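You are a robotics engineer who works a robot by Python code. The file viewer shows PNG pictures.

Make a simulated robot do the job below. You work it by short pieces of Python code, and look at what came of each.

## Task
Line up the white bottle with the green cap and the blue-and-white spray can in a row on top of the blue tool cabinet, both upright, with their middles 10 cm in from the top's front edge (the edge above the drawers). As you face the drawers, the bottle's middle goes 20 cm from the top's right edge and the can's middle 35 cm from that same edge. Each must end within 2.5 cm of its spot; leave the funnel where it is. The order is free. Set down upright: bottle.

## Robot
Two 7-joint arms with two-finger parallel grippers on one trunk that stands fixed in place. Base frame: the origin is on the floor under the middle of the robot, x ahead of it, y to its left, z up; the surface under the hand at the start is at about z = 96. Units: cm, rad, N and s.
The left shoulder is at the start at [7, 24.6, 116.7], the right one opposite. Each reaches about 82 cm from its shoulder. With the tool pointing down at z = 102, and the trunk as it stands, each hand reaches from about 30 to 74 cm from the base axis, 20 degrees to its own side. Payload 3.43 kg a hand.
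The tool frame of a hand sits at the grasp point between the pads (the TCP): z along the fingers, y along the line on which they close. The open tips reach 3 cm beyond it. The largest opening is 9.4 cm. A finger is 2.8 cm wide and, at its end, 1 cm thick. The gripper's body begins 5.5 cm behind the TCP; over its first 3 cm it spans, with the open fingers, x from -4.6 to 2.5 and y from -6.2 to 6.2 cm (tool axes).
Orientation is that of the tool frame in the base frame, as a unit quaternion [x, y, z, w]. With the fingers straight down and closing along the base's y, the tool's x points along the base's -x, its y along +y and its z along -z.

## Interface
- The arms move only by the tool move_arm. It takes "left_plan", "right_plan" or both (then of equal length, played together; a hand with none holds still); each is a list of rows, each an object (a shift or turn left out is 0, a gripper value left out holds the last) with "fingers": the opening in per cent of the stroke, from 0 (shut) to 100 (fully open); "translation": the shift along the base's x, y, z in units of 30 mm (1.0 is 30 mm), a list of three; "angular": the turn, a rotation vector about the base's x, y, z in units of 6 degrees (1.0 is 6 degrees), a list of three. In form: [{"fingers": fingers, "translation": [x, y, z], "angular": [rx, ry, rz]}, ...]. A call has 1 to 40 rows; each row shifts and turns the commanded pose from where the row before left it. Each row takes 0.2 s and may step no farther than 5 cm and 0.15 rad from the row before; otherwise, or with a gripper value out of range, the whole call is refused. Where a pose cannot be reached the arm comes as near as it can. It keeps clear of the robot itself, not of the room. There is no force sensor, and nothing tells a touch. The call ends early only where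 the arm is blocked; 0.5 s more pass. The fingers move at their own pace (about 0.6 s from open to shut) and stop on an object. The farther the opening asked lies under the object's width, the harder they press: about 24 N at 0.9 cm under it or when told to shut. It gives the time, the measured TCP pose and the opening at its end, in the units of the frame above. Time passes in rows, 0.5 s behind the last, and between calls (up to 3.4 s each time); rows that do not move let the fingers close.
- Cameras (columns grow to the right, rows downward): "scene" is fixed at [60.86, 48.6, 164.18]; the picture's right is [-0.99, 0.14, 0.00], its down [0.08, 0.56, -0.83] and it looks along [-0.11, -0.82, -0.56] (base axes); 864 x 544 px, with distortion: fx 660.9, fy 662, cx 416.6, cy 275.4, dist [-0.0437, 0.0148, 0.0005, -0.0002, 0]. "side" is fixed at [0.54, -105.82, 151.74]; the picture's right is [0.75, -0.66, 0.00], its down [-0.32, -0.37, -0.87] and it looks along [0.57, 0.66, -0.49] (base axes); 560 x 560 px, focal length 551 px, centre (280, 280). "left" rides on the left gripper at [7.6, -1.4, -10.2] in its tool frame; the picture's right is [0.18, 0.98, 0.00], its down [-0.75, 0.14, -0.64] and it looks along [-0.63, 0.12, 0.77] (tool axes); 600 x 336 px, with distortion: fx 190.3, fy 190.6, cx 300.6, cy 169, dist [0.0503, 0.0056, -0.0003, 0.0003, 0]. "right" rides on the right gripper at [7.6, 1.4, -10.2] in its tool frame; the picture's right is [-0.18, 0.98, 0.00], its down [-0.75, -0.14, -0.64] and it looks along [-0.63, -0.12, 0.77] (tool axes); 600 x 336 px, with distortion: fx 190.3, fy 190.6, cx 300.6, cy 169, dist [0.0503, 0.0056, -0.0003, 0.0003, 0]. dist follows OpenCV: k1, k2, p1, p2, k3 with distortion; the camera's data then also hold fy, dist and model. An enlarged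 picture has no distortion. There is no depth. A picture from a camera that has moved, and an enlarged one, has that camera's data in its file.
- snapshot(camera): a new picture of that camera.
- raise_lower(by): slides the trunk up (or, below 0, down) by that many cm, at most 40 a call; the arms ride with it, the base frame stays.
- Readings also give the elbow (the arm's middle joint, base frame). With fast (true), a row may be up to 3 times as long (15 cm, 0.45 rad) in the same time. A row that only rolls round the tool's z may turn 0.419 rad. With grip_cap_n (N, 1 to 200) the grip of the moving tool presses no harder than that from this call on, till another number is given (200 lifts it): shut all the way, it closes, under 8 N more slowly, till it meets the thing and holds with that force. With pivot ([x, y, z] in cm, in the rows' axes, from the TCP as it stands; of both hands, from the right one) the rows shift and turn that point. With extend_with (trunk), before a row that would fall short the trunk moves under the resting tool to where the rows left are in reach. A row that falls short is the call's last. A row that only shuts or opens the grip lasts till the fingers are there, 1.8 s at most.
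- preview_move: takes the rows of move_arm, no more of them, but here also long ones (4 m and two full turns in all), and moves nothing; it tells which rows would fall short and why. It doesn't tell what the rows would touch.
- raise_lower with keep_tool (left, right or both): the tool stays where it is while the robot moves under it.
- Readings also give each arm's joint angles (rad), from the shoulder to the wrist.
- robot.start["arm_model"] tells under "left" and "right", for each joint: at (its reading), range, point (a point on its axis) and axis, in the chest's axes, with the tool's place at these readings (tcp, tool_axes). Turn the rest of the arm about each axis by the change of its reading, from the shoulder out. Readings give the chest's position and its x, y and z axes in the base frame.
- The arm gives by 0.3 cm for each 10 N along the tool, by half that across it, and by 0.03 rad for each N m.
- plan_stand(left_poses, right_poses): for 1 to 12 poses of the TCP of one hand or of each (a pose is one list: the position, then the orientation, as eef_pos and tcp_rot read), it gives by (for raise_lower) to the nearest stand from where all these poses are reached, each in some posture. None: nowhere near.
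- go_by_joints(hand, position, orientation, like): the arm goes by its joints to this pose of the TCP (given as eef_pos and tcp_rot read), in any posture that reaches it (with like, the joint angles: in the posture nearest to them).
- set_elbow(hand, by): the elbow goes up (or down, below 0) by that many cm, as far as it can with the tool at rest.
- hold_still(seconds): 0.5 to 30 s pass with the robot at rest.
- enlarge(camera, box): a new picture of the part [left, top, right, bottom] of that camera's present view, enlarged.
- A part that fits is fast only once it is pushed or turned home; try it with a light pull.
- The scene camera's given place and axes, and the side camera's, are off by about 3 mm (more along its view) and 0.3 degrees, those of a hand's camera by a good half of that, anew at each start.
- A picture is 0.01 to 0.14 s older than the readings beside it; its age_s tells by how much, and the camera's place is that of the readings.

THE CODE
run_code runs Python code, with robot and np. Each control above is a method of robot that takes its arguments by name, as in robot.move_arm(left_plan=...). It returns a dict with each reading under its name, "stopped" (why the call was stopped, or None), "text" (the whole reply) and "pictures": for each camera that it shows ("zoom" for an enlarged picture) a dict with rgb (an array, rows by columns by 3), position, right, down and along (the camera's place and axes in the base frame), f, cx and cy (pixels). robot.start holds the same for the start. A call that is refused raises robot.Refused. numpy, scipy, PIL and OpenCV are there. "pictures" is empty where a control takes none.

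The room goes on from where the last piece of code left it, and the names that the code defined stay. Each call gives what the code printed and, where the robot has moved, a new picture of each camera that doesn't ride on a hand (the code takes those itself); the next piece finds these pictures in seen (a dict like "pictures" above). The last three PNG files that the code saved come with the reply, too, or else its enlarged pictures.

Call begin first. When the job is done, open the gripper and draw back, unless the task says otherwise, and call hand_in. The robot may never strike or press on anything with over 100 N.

Request:
begin()

```text
The code runs in /workdir/runs/start0.
clock: 0.0
left_eef_pos: [35.74, -2.69, 123.16]
left_tcp_rot: [0.001, 1.0, 0.0, 0.0]
left_finger_gap: 9.38
left_joint angles: [2.96, 0.019, 0.866, 1.632, 0.36, -1.686, 1.395]
left_elbow: [13.91, 22.99, 144.89]
right_eef_pos: [38.58, -44.17, 124.77]
right_tcp_rot: [0.0, 1.0, 0.0, -0.002]
right_finger_gap: 9.42
right_joint angles: [2.96, -0.19, -0.768, 1.686, 2.861, 1.759, 1.817]
right_elbow: [14.36, -21.07, 144.77]
trunk travel left (down, up): [-74.7, 9.3]
chest position: [0.04, -0.08, 116.66]
chest axes: [[1.0, -0.0002, -0.0001], [0.0002, 1.0, 0.0001], [0.0001, -0.0001, 1.0]]
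at 0 s; pictures: scene, side
```

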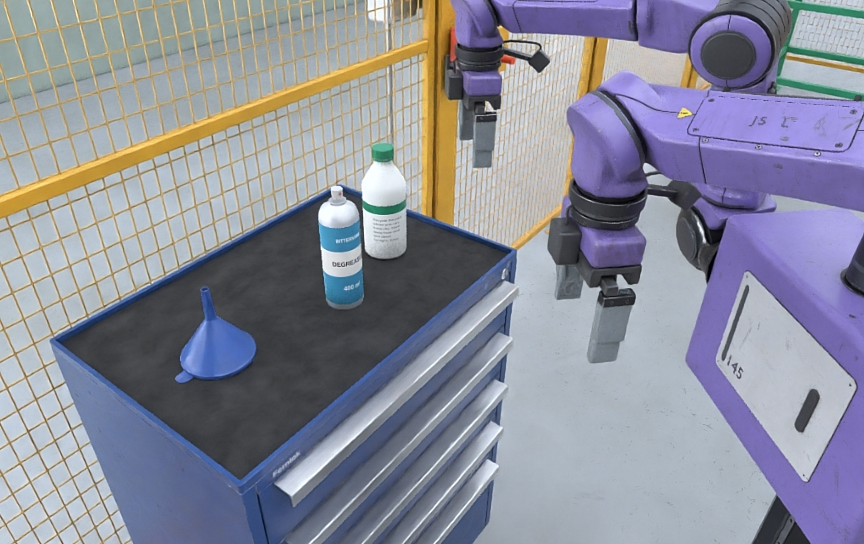

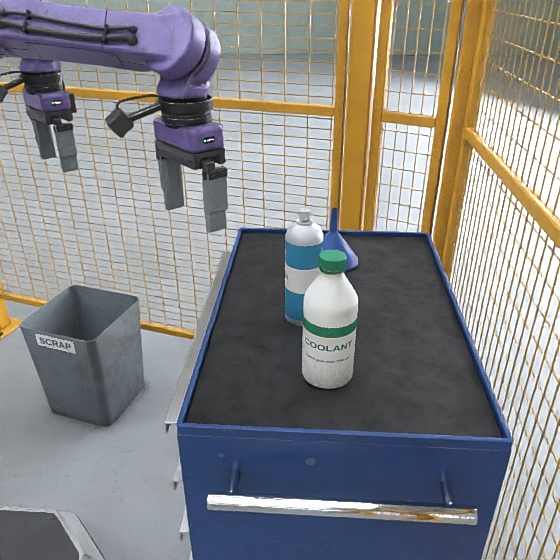

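```python
print(robot.start.keys())
for k,v in robot.start['pictures'].items():
    print(k,{a:(b if a!='rgb' else b.shape) for a,b in v.items()})
print(robot.start['arm_model'])
print(robot.start['text'])
from PIL import Image
r=robot.snapshot(camera='left'); r2=robot.snapshot(camera='right')
for k,v in {**r['pictures'],**r2['pictures']}.items():
    print(k,{a:(b if a!='rgb' else b.shape) for a,b in v.items()})
    Image.fromarray(v['rgb']).resize((1200,672)).save(k+'.png')
```

```text
dict_keys(['stopped', 'text', 'clock', 'left_eef_pos', 'left_tcp_rot', 'left_finger_gap', 'left_joint angles', 'left_elbow', 'right_eef_pos', 'right_tcp_rot', 'right_finger_gap', 'right_joint angles', 'right_elbow', 'trunk travel left (down, up)', 'chest position', 'chest axes', 'pictures', 'arm_model'])
scene {'position': array([ 60.86,  48.6 , 164.18]), 'right': array([-0.9905,  0.1376,  0.    ]), 'down': array([ 0.0777,  0.5593, -0.8253]), 'along': array([-0.1136, -0.8175, -0.5647]), 'f': 660.9, 'cx': 416.6, 'cy': 275.4, 'fy': 662.0, 'dist': array([-0.0437,  0.0148,  0.0005, -0.0002,  0.    ]), 'model': 'radial', 'age_s': 0.018, 'rgb': (544, 864, 3)}
right {'position': array([ 31.05, -42.99, 134.98]), 'right': array([ 0.1841,  0.9829, -0.0017]), 'down': array([ 0.7548, -0.1402,  0.6408]), 'along': array([ 0.6296, -0.1192, -0.7677]), 'f': 190.3, 'cx': 300.6, 'cy': 169.0, 'fy': 190.6, 'dist': array([ 0.0503,  0.0056, -0.0003,  0.0003,  0.    ]), 'model': 'radial', 'age_s': 0.018, 'rgb': (336, 600, 3)}
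left {'position': array([ 28.16,  -4.03, 133.5 ]), 'right': array([-0.1831,  0.9831,  0.0011]), 'down': array([0.754 , 0.1398, 0.6418]), 'along': array([ 0.6308,  0.1184, -0.7668]), 'f': 190.3, 'cx': 300.6, 'cy': 169.0, 'fy': 190.6, 'dist': array([ 0.0503,  0.0056, -0.0003,  0.0003,  0.    ]), 'model': 'radial', 'age_s': 0.037, 'rgb': (336, 600, 3)}
side {'position': array([   0.54, -105.82,  151.74]), 'right': array([ 0.7525, -0.6585,  0.    ]), 'down': array([-0.3233, -0.3694, -0.8712]), 'along': array([ 0.5737,  0.6556, -0.4909]), 'f': 550.7, 'cx': 280.0, 'cy': 280.0, 'age_s': 0.047, 'rgb': (560, 560, 3)}
{'left': {'at': [2.96008, 0.01868, 0.86638, 1.63171, 0.35989, -1.68686, 1.39382], 'range': [[-1.15192, 2.96706], [-0.40143, 2.56563], [-2.56563, 2.56563], [0.03491, 2.51327], [-2.86234, 2.86234], [-2.86234, 2.86234], [-3.00197, 3.00197]], 'point': [[6.99, 17.72, 0.01], [6.99, 24.64, 0.0], [8.56, 24.81, 8.55], [14.11, 22.92, 28.17], [21.47, 14.69, 29.33], [35.74, -2.63, 25.63], [35.75, -2.63, 20.13]], 'axis': [[0.0, -1.0, 0.0001], [-0.9836, 0.0, 0.1804], [-0.1804, -0.0187, -0.9834], [0.7473, 0.6475, -0.1494], [-0.6274, 0.7616, 0.1625], [-0.8527, -0.1523, 0.4998], [-0.0006, 0.0007, 1.0]], 'slides': [False, False, False, False, False, False, False], 'tcp': [35.75, -2.64, 6.63], 'tool_axes': [[-1.0, -0.0003, -0.0006], [-0.0002, 1.0, -0.0007], [0.0006, -0.0007, -1.0]]}, 'right': {'at': [2.96008, -0.19042, -0.76847, 1.68599, 2.8599, 1.75947, 1.81689], 'range': [[-1.15192, 2.96706], [-0.40143, 2.56563], [-2.56563, 2.56563], [0.03491, 2.51327], [-2.86234, 2.86234], [-2.86234, 2.86234], [-3.00197, 3.00197]], 'point': [[6.99, -17.69, 0.01], [6.99, -24.61, 0.01], [8.53, -22.97, 8.4], [14.29, -21.16, 27.97], [22.61, -28.32, 29.63], [38.66, -44.23, 27.09], [38.65, -44.23, 21.59]],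 'axis': [[0.0, -1.0, 0.0001], [0.9836, 0.0, -0.1805], [0.1772, 0.1893, 0.9658], [0.659, 0.706, -0.2593], [0.7057, -0.6997, -0.1114], [0.8386, 0.2109, -0.5023], [-0.0026, 0.0, -1.0]], 'slides': [False, False, False, False, False, False, False], 'tcp': [38.62, -44.23, 8.09], 'tool_axes': [[-1.0, 0.0001, 0.0026], [0.0001, 1.0, 0.0], [-0.0026, 0.0, -1.0]]}}
clock: 0.0
left_eef_pos: [35.74, -2.69, 123.16]
left_tcp_rot: [0.001, 1.0, 0.0, 0.0]
left_finger_gap: 9.38
left_joint angles: [2.96, 0.019, 0.866, 1.632, 0.36, -1.686, 1.395]
left_elbow: [13.91, 22.99, 144.89]
right_eef_pos: [38.58, -44.17, 124.77]
right_tcp_rot: [0.0, 1.0, 0.0, -0.002]
right_finger_gap: 9.42
right_joint angles: [2.96, -0.19, -0.768, 1.686, 2.861, 1.759, 1.817]
right_elbow: [14.36, -21.07, 144.77]
trunk travel left (down, up): [-74.7, 9.3]
chest position: [0.04, -0.08, 116.66]
chest axes: [[1.0, -0.0002, -0.0001], [0.0002, 1.0, 0.0001], [0.0001, -0.0001, 1.0]]
left {'position': array([ 28.16,  -4.03, 133.5 ]), 'right': array([-0.1831,  0.9831,  0.0011]), 'down': array([0.754 , 0.1398, 0.6418]), 'along': array([ 0.6308,  0.1184, -0.7668]), 'f': 190.3, 'cx': 300.6, 'cy': 169.0, 'fy': 190.6, 'dist': array([ 0.0503,  0.0056, -0.0003,  0.0003,  0.    ]), 'model': 'radial', 'age_s': 0.037, 'rgb': (336, 600, 3)}
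right {'position': array([ 31.05, -42.99, 134.98]), 'right': array([ 0.1841,  0.9829, -0.0017]), 'down': array([ 0.7548, -0.1402,  0.6408]), 'along': array([ 0.6296, -0.1192, -0.7677]), 'f': 190.3, 'cx': 300.6, 'cy': 169.0, 'fy': 190.6, 'dist': array([ 0.0503,  0.0056, -0.0003,  0.0003,  0.    ]), 'model': 'radial', 'age_s': 0.018, 'rgb': (336, 600, 3)}
at 0 s; pictures: left.png, right.png
```

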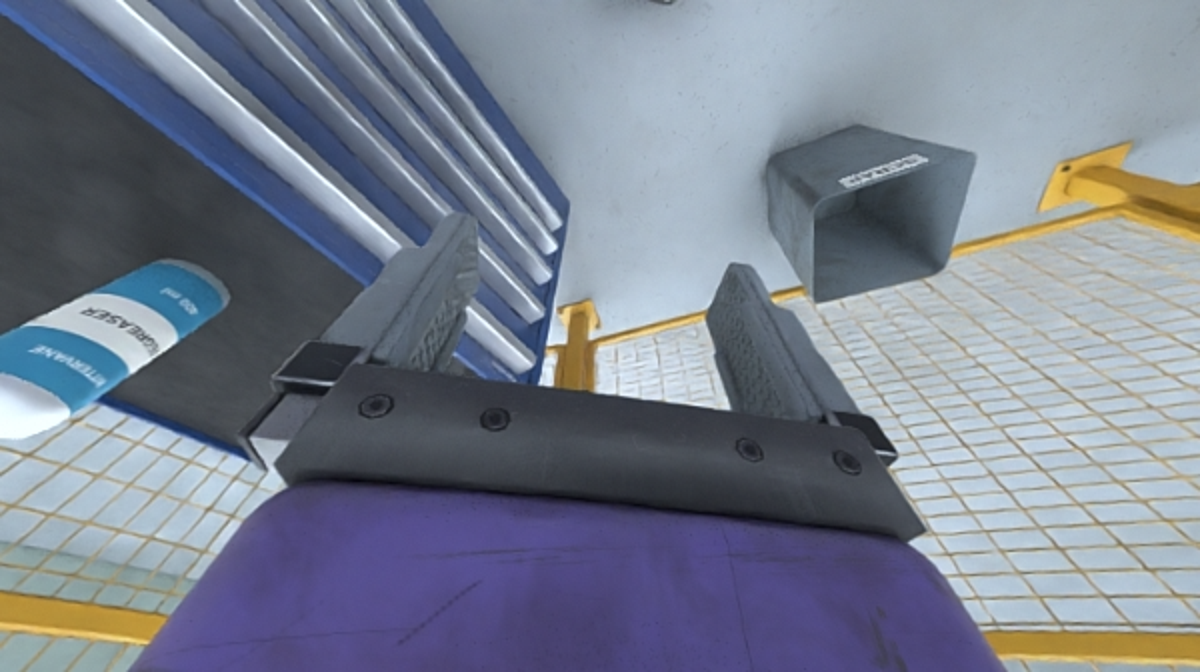

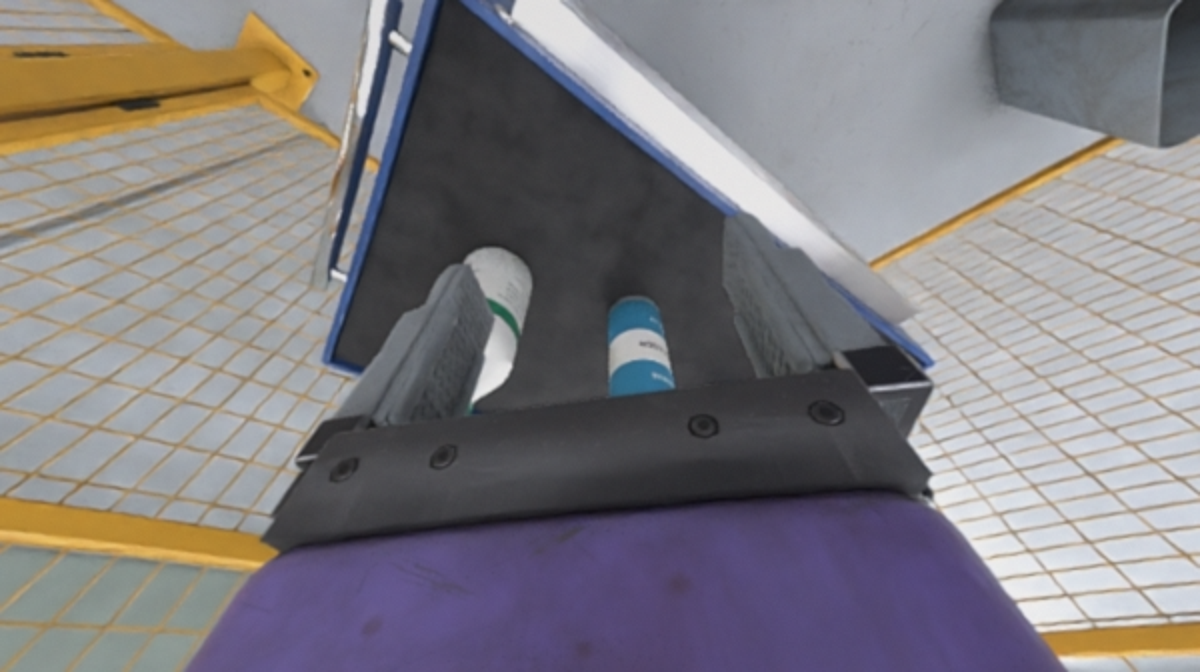

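```python
import cv2
def ray(c,u,v):
    f=c['f']; fy=c.get('fy',f)
    if 'dist' in c and c['dist'] is not None and np.any(c['dist']):
        K=np.array([[f,0,c['cx']],[0,fy,c['cy']],[0,0,1]])
        x,y=cv2.undistortPointsIter(np.array([[[u,v]]],float),K,np.array(c['dist'],float),None,None,(3,100,1e-9))[0,0]
    else:
        x,y=(u-c['cx'])/f,(v-c['cy'])/fy
    d=np.array(c['along'])+x*np.array(c['right'])+y*np.array(c['down'])
    return np.array(c['position'],float),d/np.linalg.norm(d)
def onz(c,u,v,z):
    p,d=ray(c,u,v); return p+d*(z-p[2])/d[2]
def tri(*rs):
    A=np.zeros((3,3));b=np.zeros(3)
    for p,d in rs:
        M=np.eye(3)-np.outer(d,d);A+=M;b+=M@p
    x=np.linalg.solve(A,b)
    return x,[round(float(np.linalg.norm(np.cross(x-p,d))),2) for p,d in rs]
def proj(c,P):
    q=np.array(P,float)-c['position']
    x,y,z=q@c['right'],q@c['down'],q@c['along']
    x/=z;y/=z
    if 'dist' in c and c['dist'] is not None:
        k1,k2,p1,p2,k3=c['dist'];r2=x*x+y*y;s=1+k1*r2+k2*r2*r2+k3*r2**3
        x,y=x*s+2*p1*x*y+p2*(r2+2*x*x),y*s+p1*(r2+2*y*y)+2*p2*x*y
    return np.array([c['cx']+c['f']*x,c['cy']+c.get('fy',c['f'])*y])
Z={}
def zoom(name,cam,box):
    r=robot.enlarge(camera=cam,box=box); c=r['pictures']['zoom']; Z[name]=c
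    Image.fromarray(c['rgb']).save(name+'.png')
    print(name,{a:(b if a!='rgb' else b.shape) for a,b in c.items()})
    return c
S0=robot.start['pictures']
zoom('a','scene',[280,120,540,300])
zoom('b','scene',[30,270,330,520])
zoom('c','side',[160,180,530,470])
```

```text
a {'position': array([ 60.86,  48.6 , 164.18]), 'right': array([-0.9905,  0.1376,  0.    ]), 'down': array([ 0.0777,  0.5593, -0.8253]), 'along': array([-0.1136, -0.8175, -0.5647]), 'f': 1993.2, 'cx': 451.9, 'cy': 469.7, 'age_s': 0.018, 'rgb': (544, 864, 3)}
b {'position': array([ 60.86,  48.6 , 164.18]), 'right': array([-0.9905,  0.1376,  0.    ]), 'down': array([ 0.0777,  0.5593, -0.8253]), 'along': array([-0.1136, -0.8175, -0.5647]), 'f': 1415.8, 'cx': 946.1, 'cy': 11.9, 'age_s': 0.018, 'rgb': (544, 864, 3)}
c {'position': array([   0.54, -105.82,  151.74]), 'right': array([ 0.7525, -0.6585,  0.    ]), 'down': array([-0.3233, -0.3694, -0.8712]), 'along': array([ 0.5737,  0.6556, -0.4909]), 'f': 833.5, 'cx': 181.6, 'cy': 211.9, 'age_s': 0.047, 'rgb': (560, 560, 3)}
at 0 s; pictures: a.png, b.png, c.png
```

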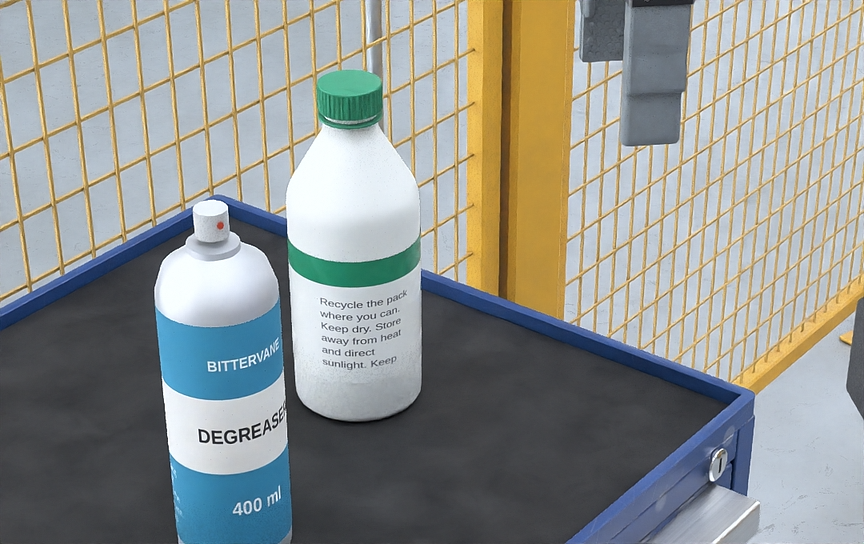

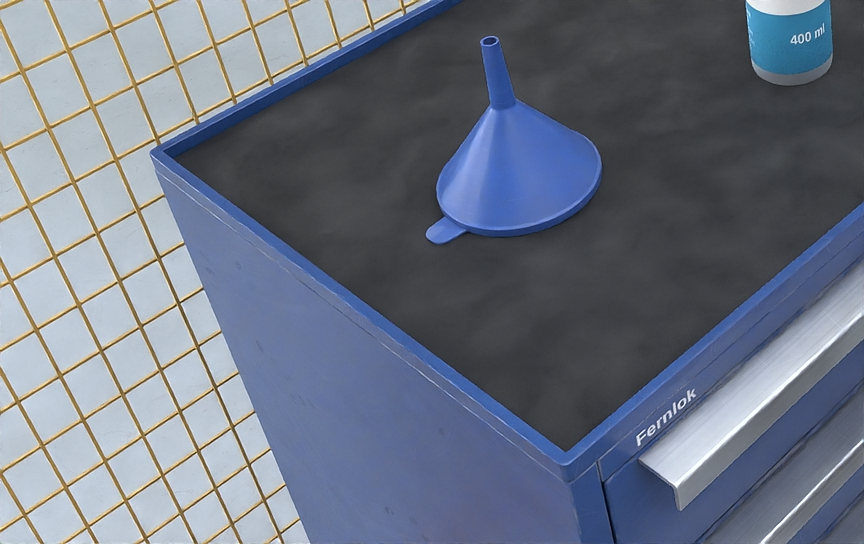

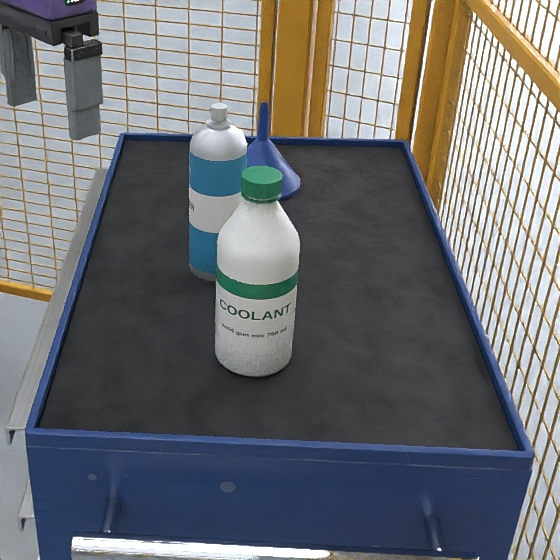

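```python
a,b,c=Z['a'],Z['b'],Z['c']
C={}
for n,r1,r2 in [('FR',ray(a,755,392),ray(c,26,430)),('BR',ray(a,218,195),ray(c,533,453)),('FL',ray(b,565,465),ray(c,121,133)),('BL',ray(b,150,151),ray(c,409,141)),
  ('cap',ray(a,349.5,82),ray(c,261.5,175)),('noz',ray(a,210.5,207),ray(c,219,106)),('fun',ray(b,490,40),ray(c,264,103))]:
    x,e=tri(r1,r2);C[n]=x;print(n,x.round(2),e)
for p,q in [('FR','FL'),('BR','BL'),('FR','BR'),('FL','BL')]:
    d=C[q]-C[p];print(p,q,np.linalg.norm(d),np.degrees(np.arctan2(d[1],d[0])))
```

```text
FR [ 27.13 -54.18  97.25] [0.16, 0.16]
BR [ 59.44 -85.98  97.29] [0.32, 0.32]
FL [75.05 -6.16 96.71] [0.32, 0.32]
BL [107.59 -38.68  96.76] [0.32, 0.32]
cap [ 51.57 -59.15 117.22] [0.4, 0.4]
noz [ 60.18 -44.35 117.19] [0.4, 0.4]
fun [ 80.33 -32.34 108.55] [0.38, 0.38]
FR FL 67.83915546618731 45.05153500535001
BR BL 67.49483213363646 44.485916204084376
FR BR 45.33560993814747 -44.54173056436881
FL BL 46.00075940291902 -44.980462843861936
at 0 s; pictures: none, as the robot has not moved
```

```python
zoom('d','scene',[290,175,400,320])
zoom('e','scene',[340,130,430,270])
zoom('f','side',[230,200,420,395])
```

```text
d {'position': array([ 60.86,  48.6 , 164.18]), 'right': array([-0.9905,  0.1376,  0.    ]), 'down': array([ 0.0777,  0.5593, -0.8253]), 'along': array([-0.1136, -0.8175, -0.5647]), 'f': 2478.0, 'cx': 700.9, 'cy': 376.8, 'age_s': 0.018, 'rgb': (544, 864, 3)}
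e {'position': array([ 60.86,  48.6 , 164.18]), 'right': array([-0.9905,  0.1376,  0.    ]), 'down': array([ 0.0777,  0.5593, -0.8253]), 'along': array([-0.1136, -0.8175, -0.5647]), 'f': 2563.7, 'cx': 554.8, 'cy': 564.7, 'age_s': 0.018, 'rgb': (544, 864, 3)}
f {'position': array([   0.54, -105.82,  151.74]), 'right': array([ 0.7525, -0.6585,  0.    ]), 'down': array([-0.3233, -0.3694, -0.8712]), 'along': array([ 0.5737,  0.6556, -0.4909]), 'f': 1581.5, 'cx': 150.8, 'cy': 229.7, 'age_s': 0.047, 'rgb': (560, 560, 3)}
at 0 s; pictures: d.png, e.png, f.png
```

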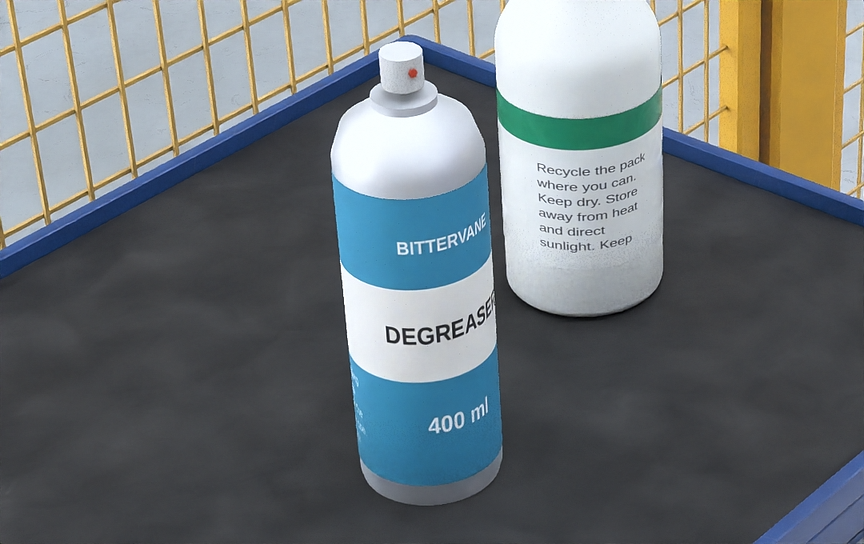

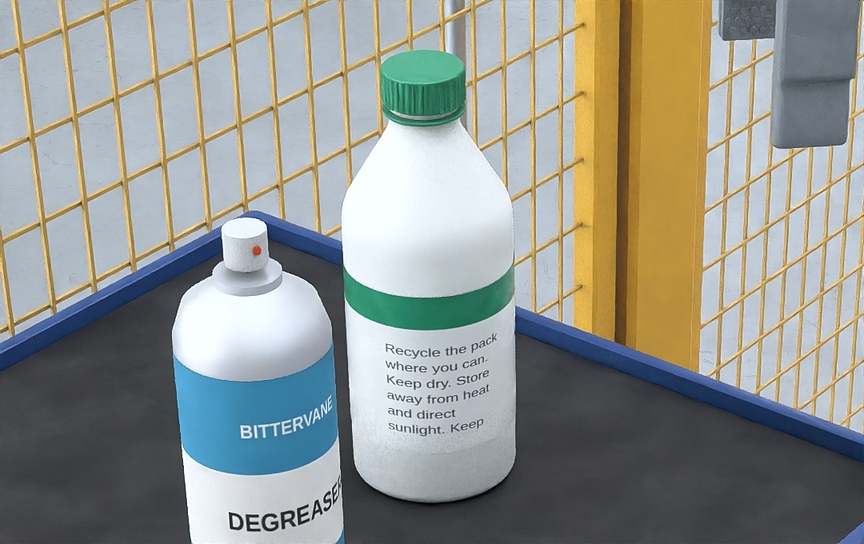

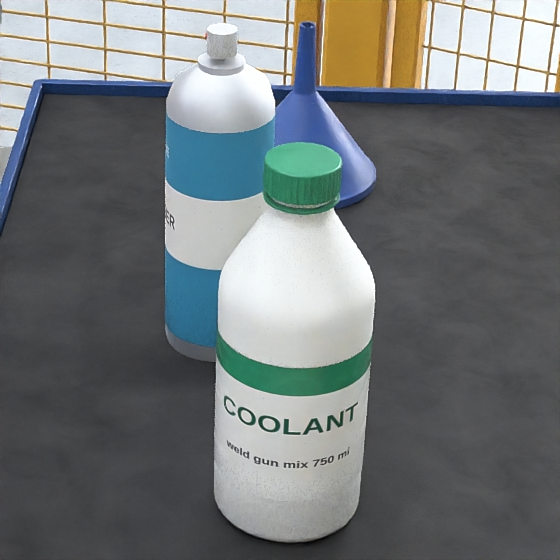

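```python
def prof(c,u,v,xy):
    p,d=ray(c,u,v); t=((np.array(xy)-p[:2])@d[:2])/(d[:2]@d[:2]); q=p+t*d
    return round(float(np.linalg.norm(q[:2]-xy)),2), round(float(q[2]),2)
def front(c,u,v,xy,r):
    p,d=ray(c,u,v); o=p[:2]-xy; A=d[:2]@d[:2];B=2*o@d[:2];Cc=o@o-r*r
    t=(-B-np.sqrt(B*B-4*A*Cc))/(2*A); return round(float((p+t*d)[2]),2)
f=Z['f'];d=Z['d'];e=Z['e']
bx=C['cap'][:2];cx=C['noz'][:2]
print('bottle')
for uv in [(265,157),(342,160),(263,190),(340,192),(219,275),(375,278),(216,400),(367,400),(214,495),(360,495)]: print(uv,prof(f,*uv,bx))
print('cap bottom',front(f,301,204,bx,2),'ring',front(f,301,214,bx,2),'base',front(f,287,542,bx,3.8), front(e,436,502,bx,3.8))
print('can')
for uv in [(331,158),(484,148),(360,460),(502,450),(370,95),(437,92),(378,52),(422,50)]: print(uv,prof(d,*uv,cx))
print('label top',front(d,411,200,cx,3.3),'base',front(d,433,505,cx,3.2),front(f,218,362,cx,3.2), front(f,220,133,cx,3.3))
for uv in [(167,100),(274,100),(166,330),(197,60),(245,60)]: print(uv,prof(f,*uv,cx))
```

```text
bottle
(265, 157) (2.11, 116.98)
(342, 160) (1.62, 117.02)
(263, 190) (2.15, 115.16)
(340, 192) (1.62, 115.26)
(219, 275) (4.21, 110.25)
(375, 278) (3.66, 110.56)
(216, 400) (4.21, 102.48)
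(367, 400) (3.76, 103.07)
(214, 495) (4.19, 96.06)
(360, 495) (3.8, 96.74)
cap bottom 115.53 ring 114.98 base 96.12 96.56
can
(331, 158) (3.54, 112.73)
(484, 148) (2.92, 112.72)
(360, 460) (3.55, 96.92)
(502, 450) (2.96, 96.84)
(370, 95) (1.69, 115.54)
(437, 92) (1.09, 115.48)
(378, 52) (1.22, 117.49)
(422, 50) (0.59, 117.46)
label top 112.26 base 96.31 95.81 111.79
(167, 100) (3.44, 112.36)
(274, 100) (2.9, 112.49)
(166, 330) (3.42, 96.1)
(197, 60) (1.7, 114.92)
(245, 60) (1.11, 114.97)
at 0 s; pictures: none, as the robot has not moved
```

```python
from scipy.spatial.transform import Rotation as R
st=robot.start
def rows_to(p0,q0,p1,q1=None,step=2.0,astep=0.08,fingers=None):
    p0=np.array(p0,float);p1=np.array(p1,float)
    rv=np.zeros(3) if q1 is None else (R.from_quat(q1)*R.from_quat(q0).inv()).as_rotvec()
    n=int(max(1,np.ceil(np.linalg.norm(p1-p0)/step),np.ceil(np.linalg.norm(rv)/astep)))
    rows=[]
    for i in range(n):
        r={'translation':list(map(float,(p1-p0)/n/3)),'angular':list(map(float,np.degrees(rv)/n/6))}
        if fingers is not None: r['fingers']=fingers
        rows.append(r)
    return rows
DOWN=[0,1,0,0]
def show(r,h='right'):
    print('t',r['clock'],r[h+'_eef_pos'],r[h+'_tcp_rot'],'gap',r[h+'_finger_gap'],'j',r[h+'_joint angles'],'chest',r['chest position'],'stopped',r['stopped'])
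def go(p,q=DOWN,h='right',step=2.0,fingers=None,**kw):
    global st
    rows=rows_to(st[h+'_eef_pos'],st[h+'_tcp_rot'],p,q,step,fingers=fingers)
    st=robot.move_arm(**{h+'_plan':rows},**kw); show(st,h); return st
def snap(cam,name=None,scale=2):
    r=robot.snapshot(camera=cam);c=r['pictures'][cam];name=name or cam;Z[name]=c
    im=Image.fromarray(c['rgb']);im.resize((im.width*scale,im.height*scale),Image.LANCZOS).save(name+'.png');return c
pts=[st['right_eef_pos'],[60.2,-44.35,125],[60.2,-44.35,113],[58.9,-36.5,116],[58.9,-36.5,125],[51.6,-59.15,125],[51.6,-59.15,117],[48.3,-47.1,120]]
rows=[]
for p0,p1 in zip(pts,pts[1:]): rows+=rows_to(p0,DOWN,p1,None,step=4.5)
print(len(rows)); print(robot.preview_move(right_plan=rows)['text'])
```

```text
23
every row is in reach
at 0 s; pictures: scene, side
```

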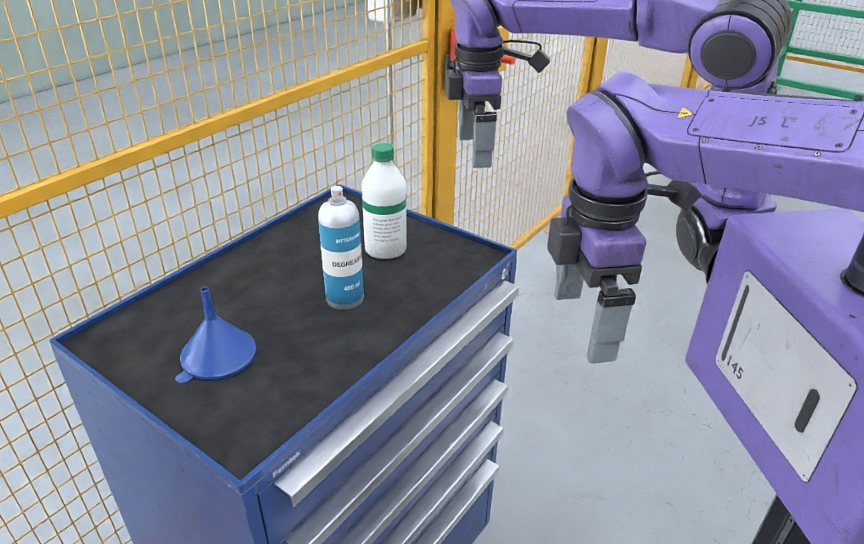

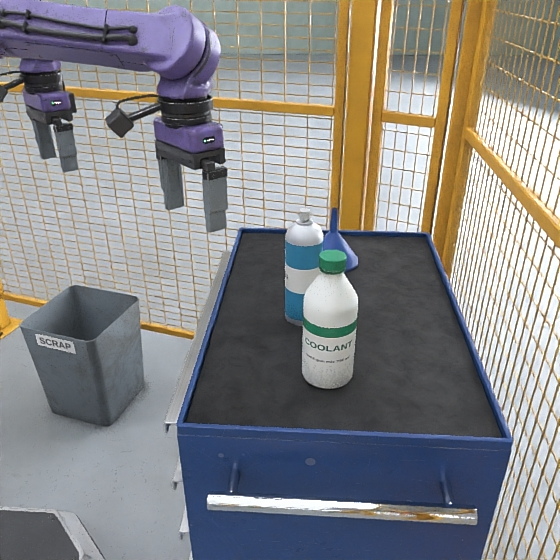

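```python
go([52,-50,124.5]); snap('right','r1')
go([60.2,-44.35,123.5]); snap('right','r2')
for n in ['r1','r2']:
    print(n,proj(Z[n],C['noz'])*2,proj(Z[n],C['cap'])*2,proj(Z[n],C['FR'])*2)
```

```text
t 2.2 [52.05, -50.09, 124.56] [0.0, 1.0, 0.001, 0.0] gap 9.42 j [2.599, 0.236, -0.513, 0.949, 2.576, 1.967, 1.946] chest [0.01, -0.07, 116.69] stopped None
t 4.1 [60.28, -44.39, 123.36] [0.0, 1.0, 0.001, 0.0] gap 9.42 j [2.232, 0.26, -0.321, 0.396, 2.416, 2.281, 1.939] chest [0.03, -0.09, 116.67] stopped None
r1 [724.95410902 337.56497847] [423.90794494 248.94728074] [ 374.86067153 -645.75033141]
r2 [602.08411661 235.33133131] [108.34304311  60.06017894] [ -451.90866804 -2413.93955343]
at 4 s; pictures: scene, side, r1.png, r2.png
```

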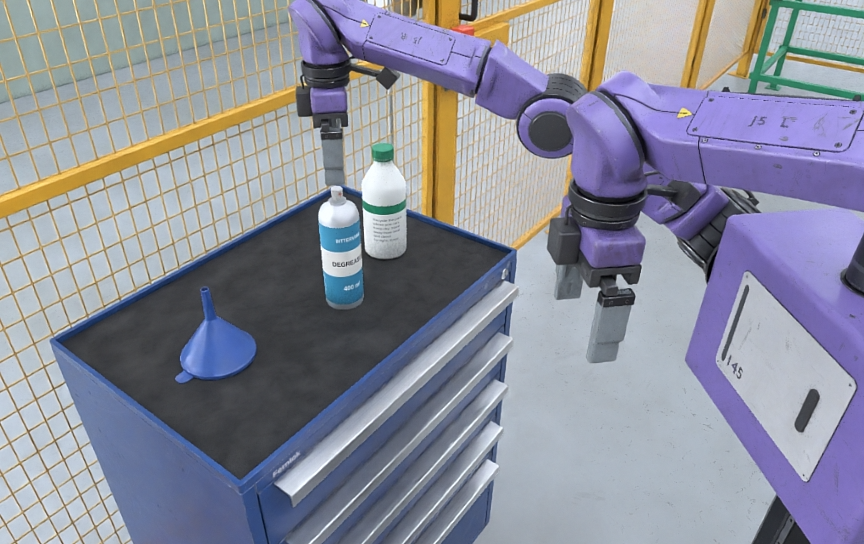

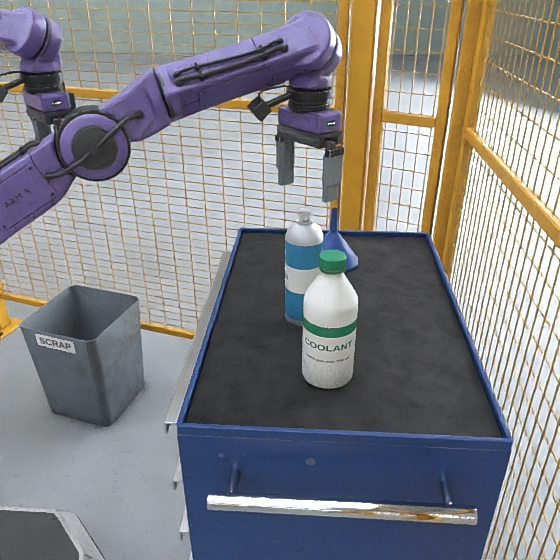

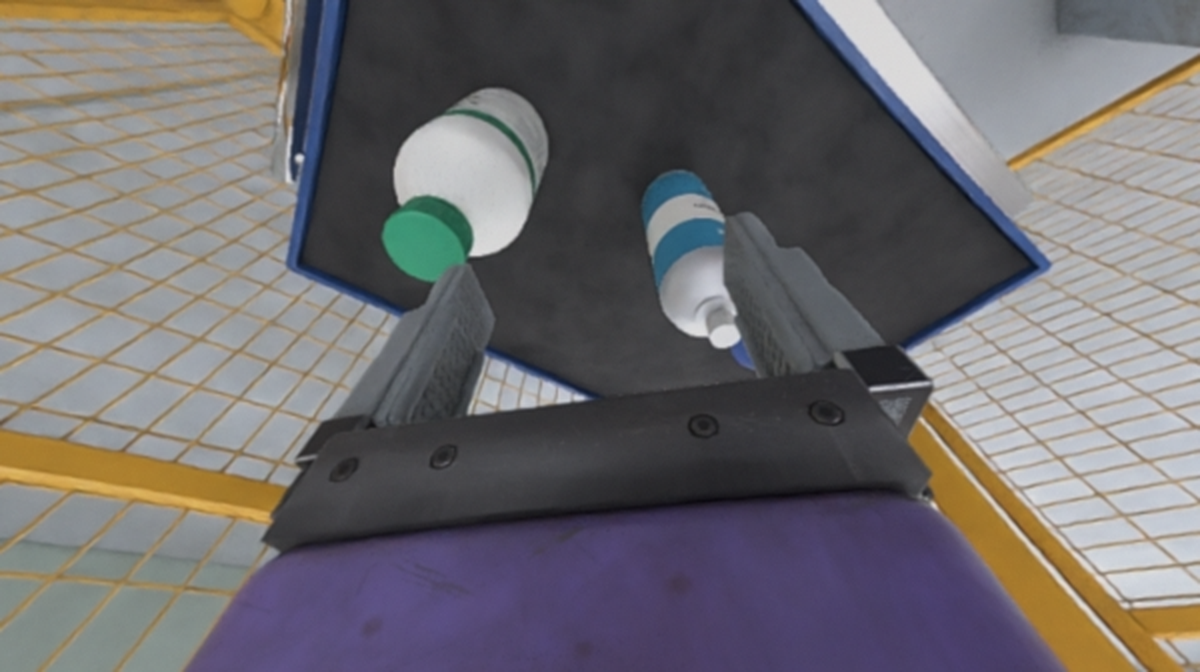

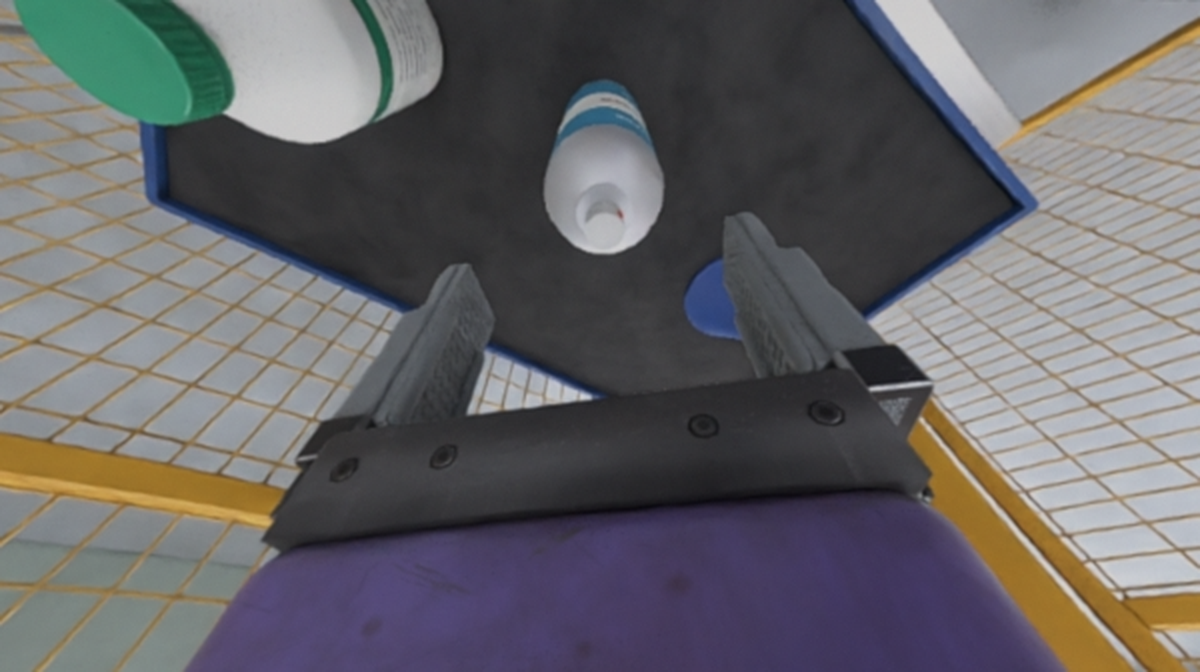

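```python
def r2(n,u,v): return ray(Z[n],(u-0.5)/2,(v-0.5)/2)
print('noz',tri(r2('r1',725,336),r2('r2',604,231)), tri(r2('r1',725,336),r2('r2',604,231),ray(Z['f'],222,29),ray(Z['d'],400,52)))
print('cap',tri(r2('r1',423,245),ray(Z['f'],303,159),ray(Z['e'],423,67)))
for n,k,uv in [('r1','FL',(1050,266)),('r2','FL',(1038,206)),('r1','BR',(288,266)),('r2','BR',(147,201))]:
    p,dd=r2(n,*uv);print(k,(p+dd*(97-p[2])/dd[2]).round(2),C[k].round(2))
for n,uv in [('r1',(812,0)),('r2',(872,0)),('r1',(323,0))]:
    p,dd=r2(n,*uv);q=(p+dd*(97-p[2])/dd[2]);print(q.round(2),(q-C['FR'])[:2]@np.array([[.7071,.7071],[.7071,-.7071]]))
st=robot.raise_lower(by=7,keep_tool='right');show(st)
```

```text
noz (array([ 60.06501952, -44.30177964, 117.07441029]), [0.07, 0.07]) (array([ 60.14616356, -44.31586467, 117.10002369]), [0.05, 0.14, 0.3, 0.47])
cap (array([ 51.51324872, -59.16899986, 117.18523995]), [0.15, 0.3, 0.44])
FL [74.45 -6.7  97.  ] [75.05 -6.16 96.71]
FL [74.68 -6.14 97.  ] [75.05 -6.16 96.71]
BR [ 59.2  -86.18  97.  ] [ 59.44 -85.98  97.29]
BR [ 59.2  -86.23  97.  ] [ 59.44 -85.98  97.29]
[ 47.18 -34.06  97.  ] [28.40695395 -0.04194975]
[ 56.24 -24.54  97.  ] [41.54559934 -0.36998826]
[ 40.91 -68.47  97.  ] [-0.3648762  19.85101202]
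t 5.8 [60.29, -44.43, 123.32] [0.0, 1.0, 0.001, 0.001] gap 9.42 j [2.349, 0.255, -0.253, 0.799, 2.569, 1.838, 2.204] chest [0.03, -0.13, 123.56] stopped None
at 6 s; pictures: scene, side
```

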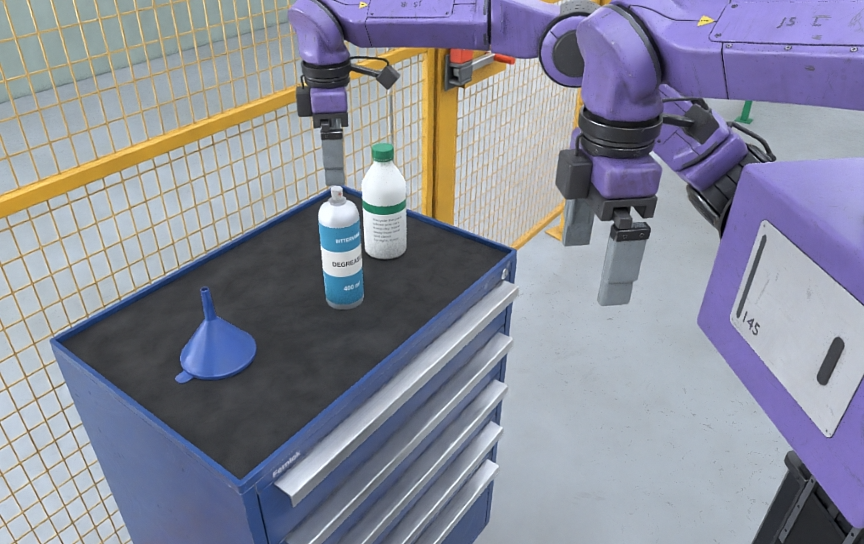

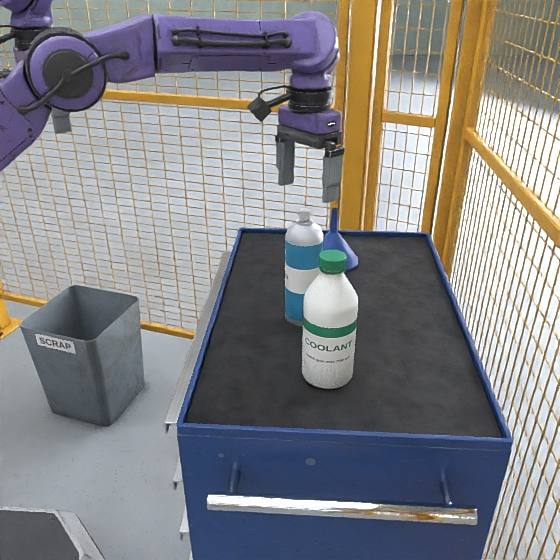

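```python
go([60.1,-44.3,117],step=1.5)
go([60.1,-44.3,114.5],step=0.8)
snap('right','r3'); zoom('g','side',[245,150,365,270]); zoom('h','scene',[270,120,410,260])
```

```text
t 7.4 [60.1, -44.21, 117.14] [0.0, 1.0, 0.001, 0.001] gap 9.42 j [2.37, 0.346, -0.098, 0.993, 2.492, 1.59, 2.396] chest [0.12, 0.05, 123.81] stopped None
t 8.7 [60.04, -44.25, 114.34] [0.0, 1.0, -0.004, -0.001] gap 9.42 j [2.347, 0.384, -0.04, 1.028, 2.442, 1.524, 2.461] chest [0.05, -0.01, 123.6] stopped None
g {'position': array([   0.54, -105.82,  151.74]), 'right': array([ 0.7525, -0.6585,  0.    ]), 'down': array([-0.3233, -0.3694, -0.8712]), 'along': array([ 0.5737,  0.6556, -0.4909]), 'f': 2569.9, 'cx': 163.3, 'cy': 606.7, 'age_s': 0.047, 'rgb': (560, 560, 3)}
h {'position': array([ 60.86,  48.6 , 164.18]), 'right': array([-0.9905,  0.1376,  0.    ]), 'down': array([ 0.0777,  0.5593, -0.8253]), 'along': array([-0.1136, -0.8175, -0.5647]), 'f': 2559.0, 'cx': 729.9, 'cy': 603.5, 'age_s': 0.018, 'rgb': (544, 864, 3)}
at 9 s; pictures: scene, side, r3.png, g.png, h.png
```

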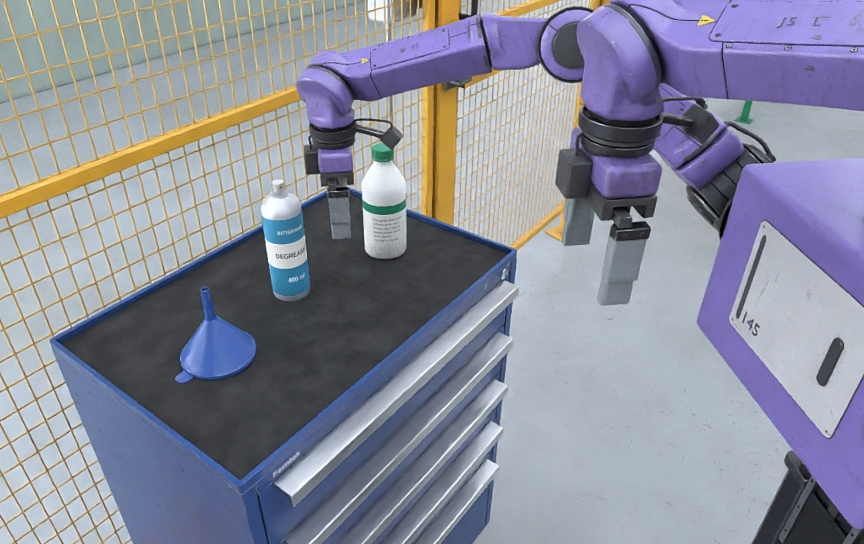

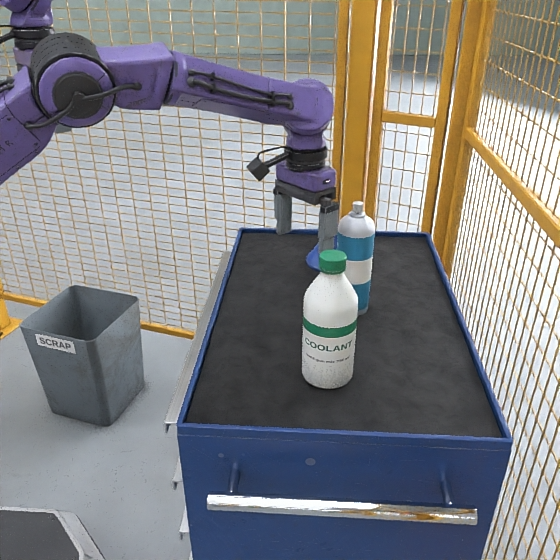

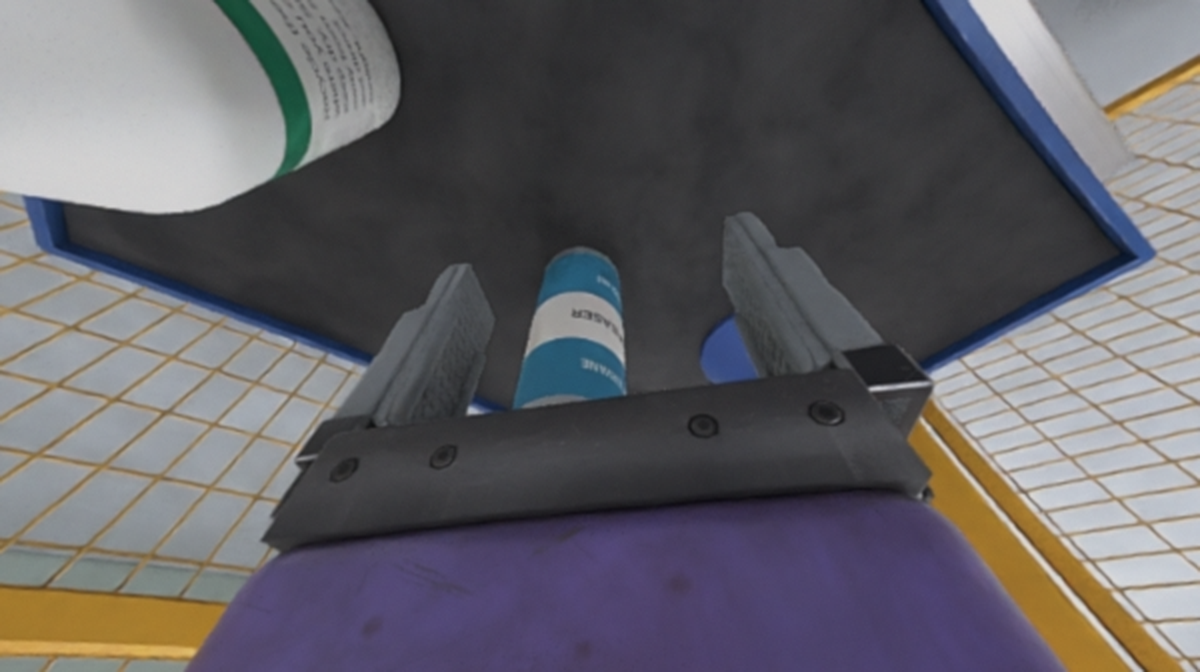

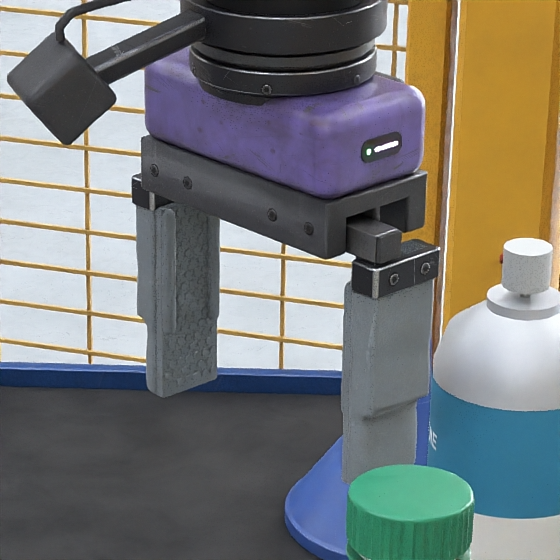

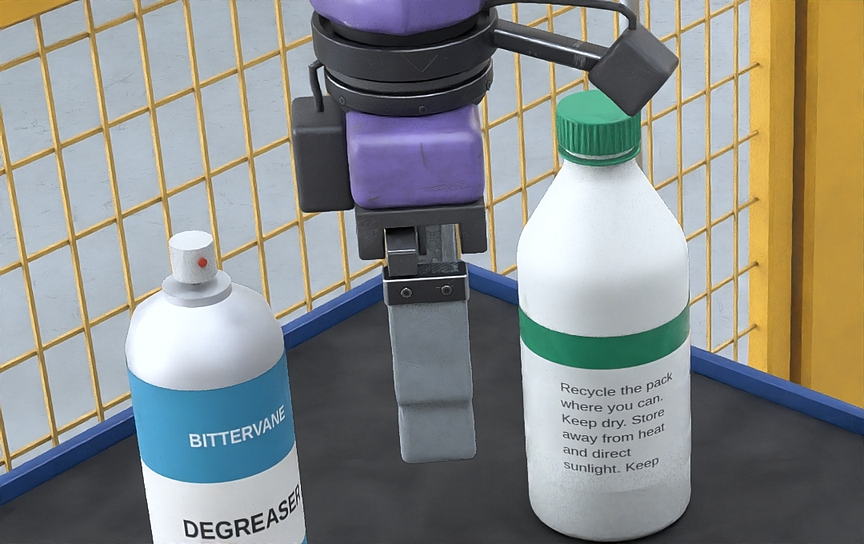

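```python
print('noz now',tri(ray(Z['g'],528,247),ray(Z['h'],191,241)))
go([60.1,-44.3,124.5],step=1.5)
st=robot.hold_still(seconds=2)
snap('right','r4'); zoom('g','side',[280,180,400,300]); zoom('h','scene',[160,130,430,390])
```

```text
noz now (array([ 69.38259394, -47.91336646, 117.15117757]), [0.39, 0.39])
t 10.5 [60.24, -44.44, 124.74] [0.0, 1.0, 0.0, 0.002] gap 9.42 j [2.363, 0.339, -0.059, 0.756, 2.334, 1.904, 2.246] chest [0.02, 0.0, 123.6] stopped None
g {'position': array([   0.54, -105.82,  151.74]), 'right': array([ 0.7525, -0.6585,  0.    ]), 'down': array([-0.3233, -0.3694, -0.8712]), 'along': array([ 0.5737,  0.6556, -0.4909]), 'f': 2569.9, 'cx': 0.0, 'cy': 466.7, 'age_s': 0.024, 'rgb': (560, 560, 3)}
h {'position': array([ 60.86,  48.6 , 164.18]), 'right': array([-0.9905,  0.1376,  0.    ]), 'down': array([ 0.0777,  0.5593, -0.8253]), 'along': array([-0.1136, -0.8175, -0.5647]), 'f': 1374.3, 'cx': 686.9, 'cy': 304.5, 'age_s': 0.028, 'rgb': (544, 864, 3)}
at 13 s; pictures: scene, side, r4.png, g.png, h.png
```

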